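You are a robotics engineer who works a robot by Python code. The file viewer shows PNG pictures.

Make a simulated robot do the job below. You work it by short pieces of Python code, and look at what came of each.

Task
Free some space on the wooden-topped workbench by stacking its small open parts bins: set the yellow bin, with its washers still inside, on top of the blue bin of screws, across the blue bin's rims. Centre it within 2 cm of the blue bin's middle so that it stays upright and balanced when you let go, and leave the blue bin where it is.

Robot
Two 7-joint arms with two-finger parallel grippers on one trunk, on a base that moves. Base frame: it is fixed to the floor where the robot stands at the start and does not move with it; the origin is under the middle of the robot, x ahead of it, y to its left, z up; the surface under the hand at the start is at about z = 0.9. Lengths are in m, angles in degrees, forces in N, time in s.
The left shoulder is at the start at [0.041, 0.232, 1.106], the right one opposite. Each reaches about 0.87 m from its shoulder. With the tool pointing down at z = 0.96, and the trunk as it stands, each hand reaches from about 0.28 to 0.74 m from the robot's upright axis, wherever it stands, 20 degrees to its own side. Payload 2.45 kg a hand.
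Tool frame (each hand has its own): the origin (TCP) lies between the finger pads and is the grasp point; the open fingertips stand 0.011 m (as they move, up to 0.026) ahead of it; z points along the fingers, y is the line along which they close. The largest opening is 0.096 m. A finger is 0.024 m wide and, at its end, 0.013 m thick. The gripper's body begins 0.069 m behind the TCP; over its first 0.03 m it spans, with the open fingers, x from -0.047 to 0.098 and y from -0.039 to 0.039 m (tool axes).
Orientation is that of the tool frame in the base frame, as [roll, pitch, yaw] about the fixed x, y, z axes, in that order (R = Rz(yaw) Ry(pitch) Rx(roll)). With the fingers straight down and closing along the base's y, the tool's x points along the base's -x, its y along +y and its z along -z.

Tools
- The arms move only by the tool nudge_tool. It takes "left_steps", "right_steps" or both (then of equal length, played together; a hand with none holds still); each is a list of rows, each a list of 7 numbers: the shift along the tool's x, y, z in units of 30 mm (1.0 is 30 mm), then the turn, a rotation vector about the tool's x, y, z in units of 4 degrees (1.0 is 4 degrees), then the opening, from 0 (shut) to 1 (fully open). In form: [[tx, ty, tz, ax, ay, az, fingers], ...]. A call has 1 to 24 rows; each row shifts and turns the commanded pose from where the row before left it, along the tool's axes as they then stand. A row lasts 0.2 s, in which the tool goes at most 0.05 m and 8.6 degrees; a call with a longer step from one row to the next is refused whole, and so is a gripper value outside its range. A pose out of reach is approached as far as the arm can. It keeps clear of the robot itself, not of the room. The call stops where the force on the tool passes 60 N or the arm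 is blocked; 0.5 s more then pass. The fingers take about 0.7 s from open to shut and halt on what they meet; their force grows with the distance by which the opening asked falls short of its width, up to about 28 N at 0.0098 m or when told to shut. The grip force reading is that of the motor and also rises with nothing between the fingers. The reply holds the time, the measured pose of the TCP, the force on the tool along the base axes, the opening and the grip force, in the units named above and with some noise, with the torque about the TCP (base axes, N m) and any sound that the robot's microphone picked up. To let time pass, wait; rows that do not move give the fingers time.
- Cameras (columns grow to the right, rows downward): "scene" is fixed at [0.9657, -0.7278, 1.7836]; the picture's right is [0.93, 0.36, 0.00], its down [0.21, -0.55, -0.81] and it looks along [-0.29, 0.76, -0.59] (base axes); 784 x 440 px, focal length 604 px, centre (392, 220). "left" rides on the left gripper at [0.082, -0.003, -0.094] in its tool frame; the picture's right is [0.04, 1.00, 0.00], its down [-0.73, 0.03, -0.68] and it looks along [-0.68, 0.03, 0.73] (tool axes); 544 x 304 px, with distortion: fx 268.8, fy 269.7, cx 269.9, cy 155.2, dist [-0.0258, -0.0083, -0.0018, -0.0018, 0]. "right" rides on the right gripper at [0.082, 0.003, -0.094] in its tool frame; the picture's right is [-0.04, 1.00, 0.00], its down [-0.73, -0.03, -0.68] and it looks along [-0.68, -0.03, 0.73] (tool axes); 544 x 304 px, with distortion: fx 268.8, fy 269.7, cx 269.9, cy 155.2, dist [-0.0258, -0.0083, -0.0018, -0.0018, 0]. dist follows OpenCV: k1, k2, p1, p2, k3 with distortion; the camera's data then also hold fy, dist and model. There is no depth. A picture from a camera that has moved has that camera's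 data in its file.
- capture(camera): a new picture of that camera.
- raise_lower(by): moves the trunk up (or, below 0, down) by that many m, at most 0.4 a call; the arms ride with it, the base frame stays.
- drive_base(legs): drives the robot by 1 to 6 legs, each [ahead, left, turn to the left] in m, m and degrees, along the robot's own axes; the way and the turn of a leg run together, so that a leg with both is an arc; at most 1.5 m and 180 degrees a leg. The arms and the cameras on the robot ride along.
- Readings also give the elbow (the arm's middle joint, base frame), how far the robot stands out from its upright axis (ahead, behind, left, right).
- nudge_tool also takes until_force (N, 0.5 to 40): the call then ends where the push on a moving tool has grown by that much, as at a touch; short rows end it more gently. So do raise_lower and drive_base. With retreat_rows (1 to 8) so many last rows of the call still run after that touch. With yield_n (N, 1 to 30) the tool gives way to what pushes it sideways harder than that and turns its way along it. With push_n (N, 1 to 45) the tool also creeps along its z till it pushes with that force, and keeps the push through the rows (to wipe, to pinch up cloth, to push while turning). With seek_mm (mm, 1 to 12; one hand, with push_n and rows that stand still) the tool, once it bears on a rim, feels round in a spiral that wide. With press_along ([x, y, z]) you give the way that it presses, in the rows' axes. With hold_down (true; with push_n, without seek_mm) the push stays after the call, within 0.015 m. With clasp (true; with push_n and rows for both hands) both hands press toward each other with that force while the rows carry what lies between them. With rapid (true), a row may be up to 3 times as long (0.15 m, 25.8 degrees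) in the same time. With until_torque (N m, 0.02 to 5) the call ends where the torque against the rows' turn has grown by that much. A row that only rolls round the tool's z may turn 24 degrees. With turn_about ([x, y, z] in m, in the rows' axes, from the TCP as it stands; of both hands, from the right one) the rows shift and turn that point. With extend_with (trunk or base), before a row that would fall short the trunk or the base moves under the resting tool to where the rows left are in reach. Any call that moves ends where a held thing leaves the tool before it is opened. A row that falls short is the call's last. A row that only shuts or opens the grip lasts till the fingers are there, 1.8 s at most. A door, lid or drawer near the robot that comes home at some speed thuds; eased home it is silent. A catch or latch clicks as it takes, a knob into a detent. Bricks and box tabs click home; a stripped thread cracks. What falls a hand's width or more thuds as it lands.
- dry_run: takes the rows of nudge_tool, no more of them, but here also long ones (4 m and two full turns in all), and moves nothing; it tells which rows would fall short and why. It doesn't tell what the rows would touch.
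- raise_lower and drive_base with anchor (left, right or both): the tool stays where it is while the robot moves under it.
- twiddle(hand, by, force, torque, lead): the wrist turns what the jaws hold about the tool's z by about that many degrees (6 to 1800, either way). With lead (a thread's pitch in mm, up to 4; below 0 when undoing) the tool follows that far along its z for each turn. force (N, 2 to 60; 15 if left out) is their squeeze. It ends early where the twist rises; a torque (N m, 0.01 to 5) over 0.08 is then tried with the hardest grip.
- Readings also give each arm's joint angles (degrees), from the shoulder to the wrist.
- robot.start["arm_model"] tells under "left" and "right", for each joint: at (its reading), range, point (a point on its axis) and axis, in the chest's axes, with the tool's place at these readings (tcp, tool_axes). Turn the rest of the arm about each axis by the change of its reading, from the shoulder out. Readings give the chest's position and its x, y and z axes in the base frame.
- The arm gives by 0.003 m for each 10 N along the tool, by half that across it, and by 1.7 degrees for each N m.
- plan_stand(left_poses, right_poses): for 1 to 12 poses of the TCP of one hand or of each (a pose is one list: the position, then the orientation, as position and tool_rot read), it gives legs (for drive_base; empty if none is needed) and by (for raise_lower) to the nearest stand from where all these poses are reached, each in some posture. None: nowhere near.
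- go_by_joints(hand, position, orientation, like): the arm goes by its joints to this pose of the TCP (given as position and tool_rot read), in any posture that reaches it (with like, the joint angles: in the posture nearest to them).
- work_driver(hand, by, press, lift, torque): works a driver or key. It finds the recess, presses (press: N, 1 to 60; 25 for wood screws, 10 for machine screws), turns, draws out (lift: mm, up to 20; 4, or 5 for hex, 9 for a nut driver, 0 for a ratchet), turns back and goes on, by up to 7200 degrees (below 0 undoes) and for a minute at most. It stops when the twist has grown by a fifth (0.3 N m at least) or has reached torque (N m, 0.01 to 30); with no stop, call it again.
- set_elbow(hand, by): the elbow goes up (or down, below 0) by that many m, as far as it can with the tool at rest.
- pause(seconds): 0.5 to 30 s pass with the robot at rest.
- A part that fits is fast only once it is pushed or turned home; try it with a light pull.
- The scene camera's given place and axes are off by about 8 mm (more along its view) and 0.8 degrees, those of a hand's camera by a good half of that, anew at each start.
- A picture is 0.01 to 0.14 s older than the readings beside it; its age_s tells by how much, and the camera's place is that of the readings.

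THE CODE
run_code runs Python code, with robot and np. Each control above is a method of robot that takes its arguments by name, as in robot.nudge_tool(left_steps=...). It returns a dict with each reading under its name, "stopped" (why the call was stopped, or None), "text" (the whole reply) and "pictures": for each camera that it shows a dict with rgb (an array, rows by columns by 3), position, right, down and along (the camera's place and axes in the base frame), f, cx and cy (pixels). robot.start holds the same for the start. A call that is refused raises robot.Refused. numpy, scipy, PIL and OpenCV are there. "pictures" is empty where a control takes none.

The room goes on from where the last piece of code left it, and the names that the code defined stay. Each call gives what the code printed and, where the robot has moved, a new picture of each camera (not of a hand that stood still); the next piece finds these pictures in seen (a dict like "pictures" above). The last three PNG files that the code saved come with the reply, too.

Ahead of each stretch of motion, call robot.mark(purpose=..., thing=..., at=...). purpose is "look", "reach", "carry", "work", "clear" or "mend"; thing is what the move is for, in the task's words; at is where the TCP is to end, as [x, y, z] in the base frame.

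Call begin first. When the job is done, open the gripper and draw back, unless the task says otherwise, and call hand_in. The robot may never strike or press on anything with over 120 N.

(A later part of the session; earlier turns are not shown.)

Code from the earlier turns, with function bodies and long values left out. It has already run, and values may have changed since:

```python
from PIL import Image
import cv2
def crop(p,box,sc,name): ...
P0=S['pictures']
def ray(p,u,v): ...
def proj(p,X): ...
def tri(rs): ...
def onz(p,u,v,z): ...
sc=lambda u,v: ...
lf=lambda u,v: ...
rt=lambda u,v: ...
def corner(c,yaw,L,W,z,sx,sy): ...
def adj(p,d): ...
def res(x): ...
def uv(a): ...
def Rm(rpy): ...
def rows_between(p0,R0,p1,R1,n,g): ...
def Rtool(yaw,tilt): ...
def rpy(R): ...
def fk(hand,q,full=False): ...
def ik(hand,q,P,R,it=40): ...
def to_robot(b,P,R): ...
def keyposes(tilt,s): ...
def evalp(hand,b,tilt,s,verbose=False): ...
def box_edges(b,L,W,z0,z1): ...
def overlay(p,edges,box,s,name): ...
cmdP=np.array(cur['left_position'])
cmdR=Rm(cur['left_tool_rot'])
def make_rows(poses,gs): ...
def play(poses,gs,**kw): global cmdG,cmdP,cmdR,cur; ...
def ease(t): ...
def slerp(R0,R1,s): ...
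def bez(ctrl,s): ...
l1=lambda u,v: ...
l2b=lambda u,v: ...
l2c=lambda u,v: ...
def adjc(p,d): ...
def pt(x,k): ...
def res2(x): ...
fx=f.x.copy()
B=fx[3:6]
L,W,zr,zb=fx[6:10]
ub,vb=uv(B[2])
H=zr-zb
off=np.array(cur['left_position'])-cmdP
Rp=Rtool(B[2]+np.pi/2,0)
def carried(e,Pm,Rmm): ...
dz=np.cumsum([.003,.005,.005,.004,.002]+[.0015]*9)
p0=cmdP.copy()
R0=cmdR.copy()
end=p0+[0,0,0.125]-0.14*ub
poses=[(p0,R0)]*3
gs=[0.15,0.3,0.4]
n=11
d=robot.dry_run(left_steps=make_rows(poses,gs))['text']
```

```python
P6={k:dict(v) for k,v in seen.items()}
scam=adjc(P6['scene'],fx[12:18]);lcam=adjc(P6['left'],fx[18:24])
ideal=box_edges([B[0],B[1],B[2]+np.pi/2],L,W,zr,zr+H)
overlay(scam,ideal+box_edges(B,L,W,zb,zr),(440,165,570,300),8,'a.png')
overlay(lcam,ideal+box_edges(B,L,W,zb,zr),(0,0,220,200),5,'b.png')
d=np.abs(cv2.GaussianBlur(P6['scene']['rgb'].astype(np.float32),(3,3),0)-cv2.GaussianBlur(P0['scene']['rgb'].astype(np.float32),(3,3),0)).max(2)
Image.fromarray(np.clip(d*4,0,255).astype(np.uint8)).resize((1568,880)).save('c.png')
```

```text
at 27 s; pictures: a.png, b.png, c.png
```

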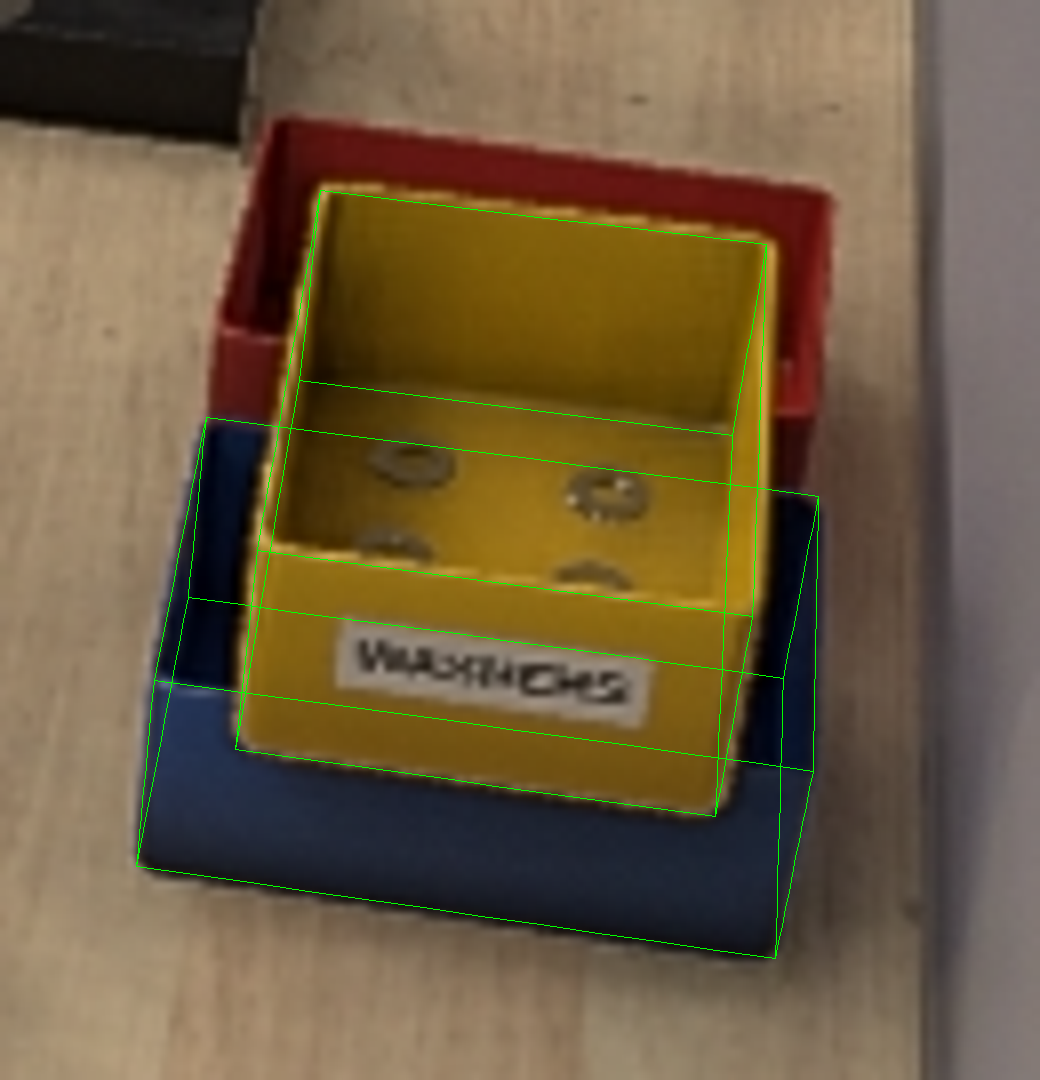

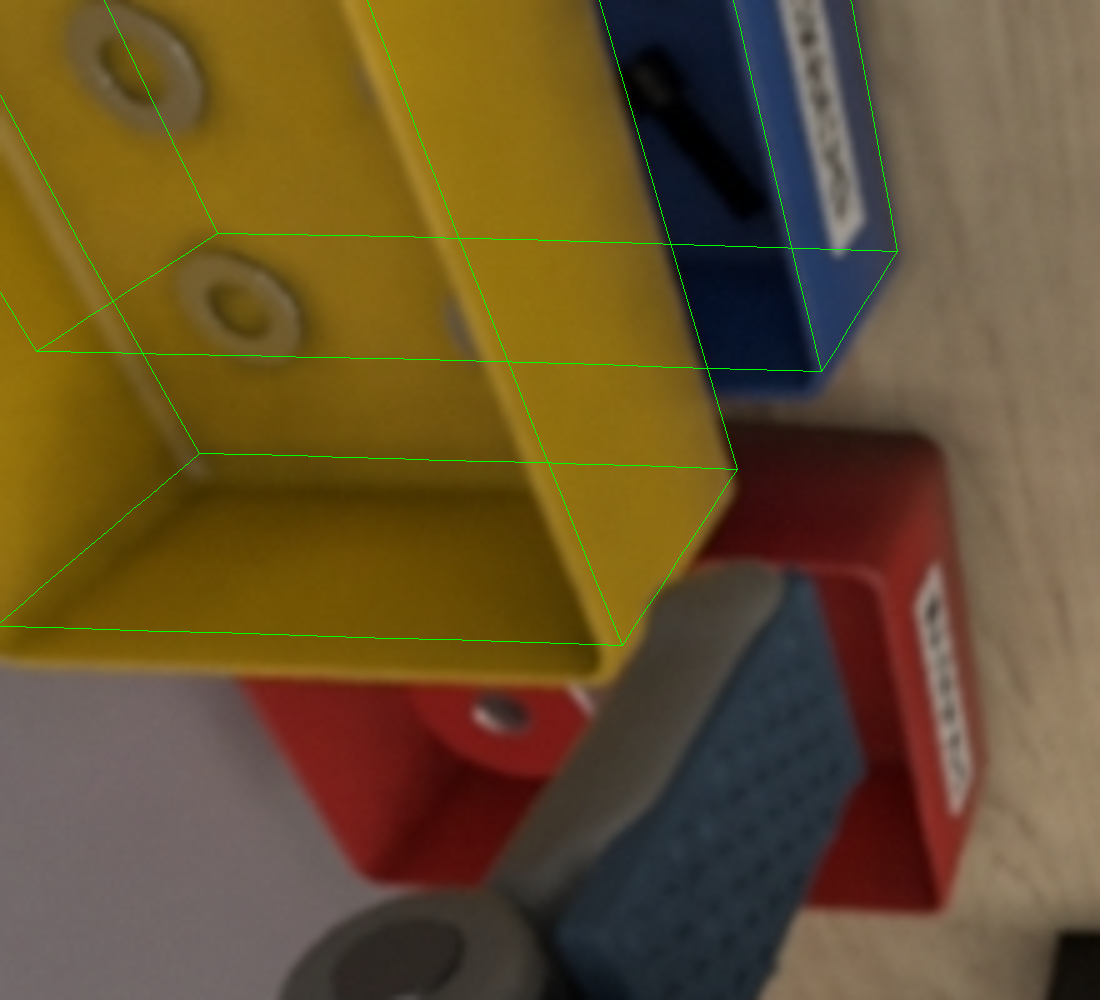

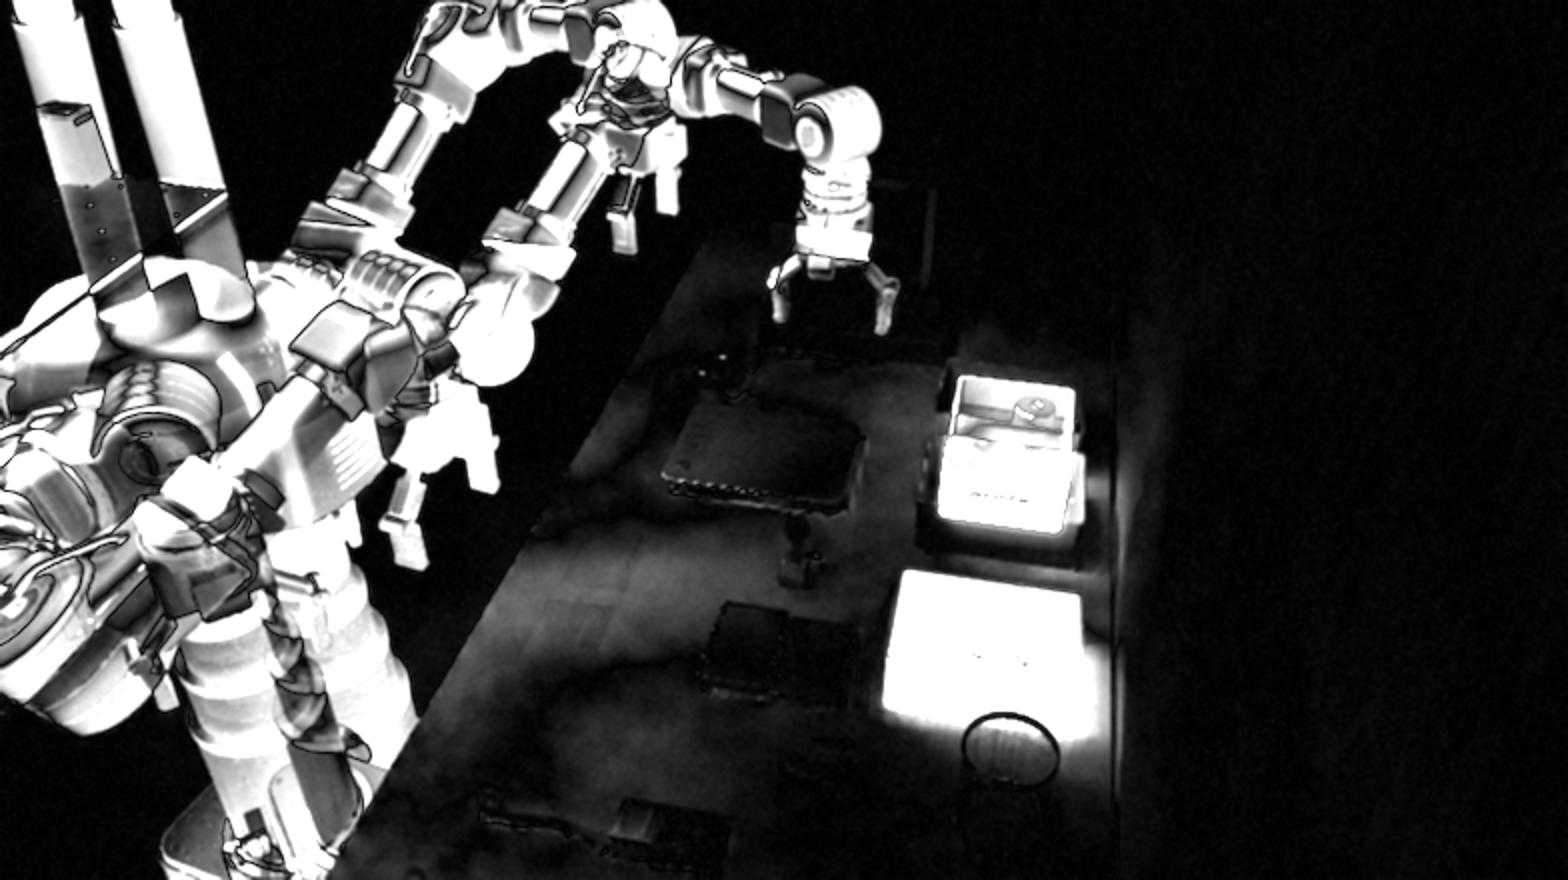

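Request:
hand_in()

```text
Handed in.
```

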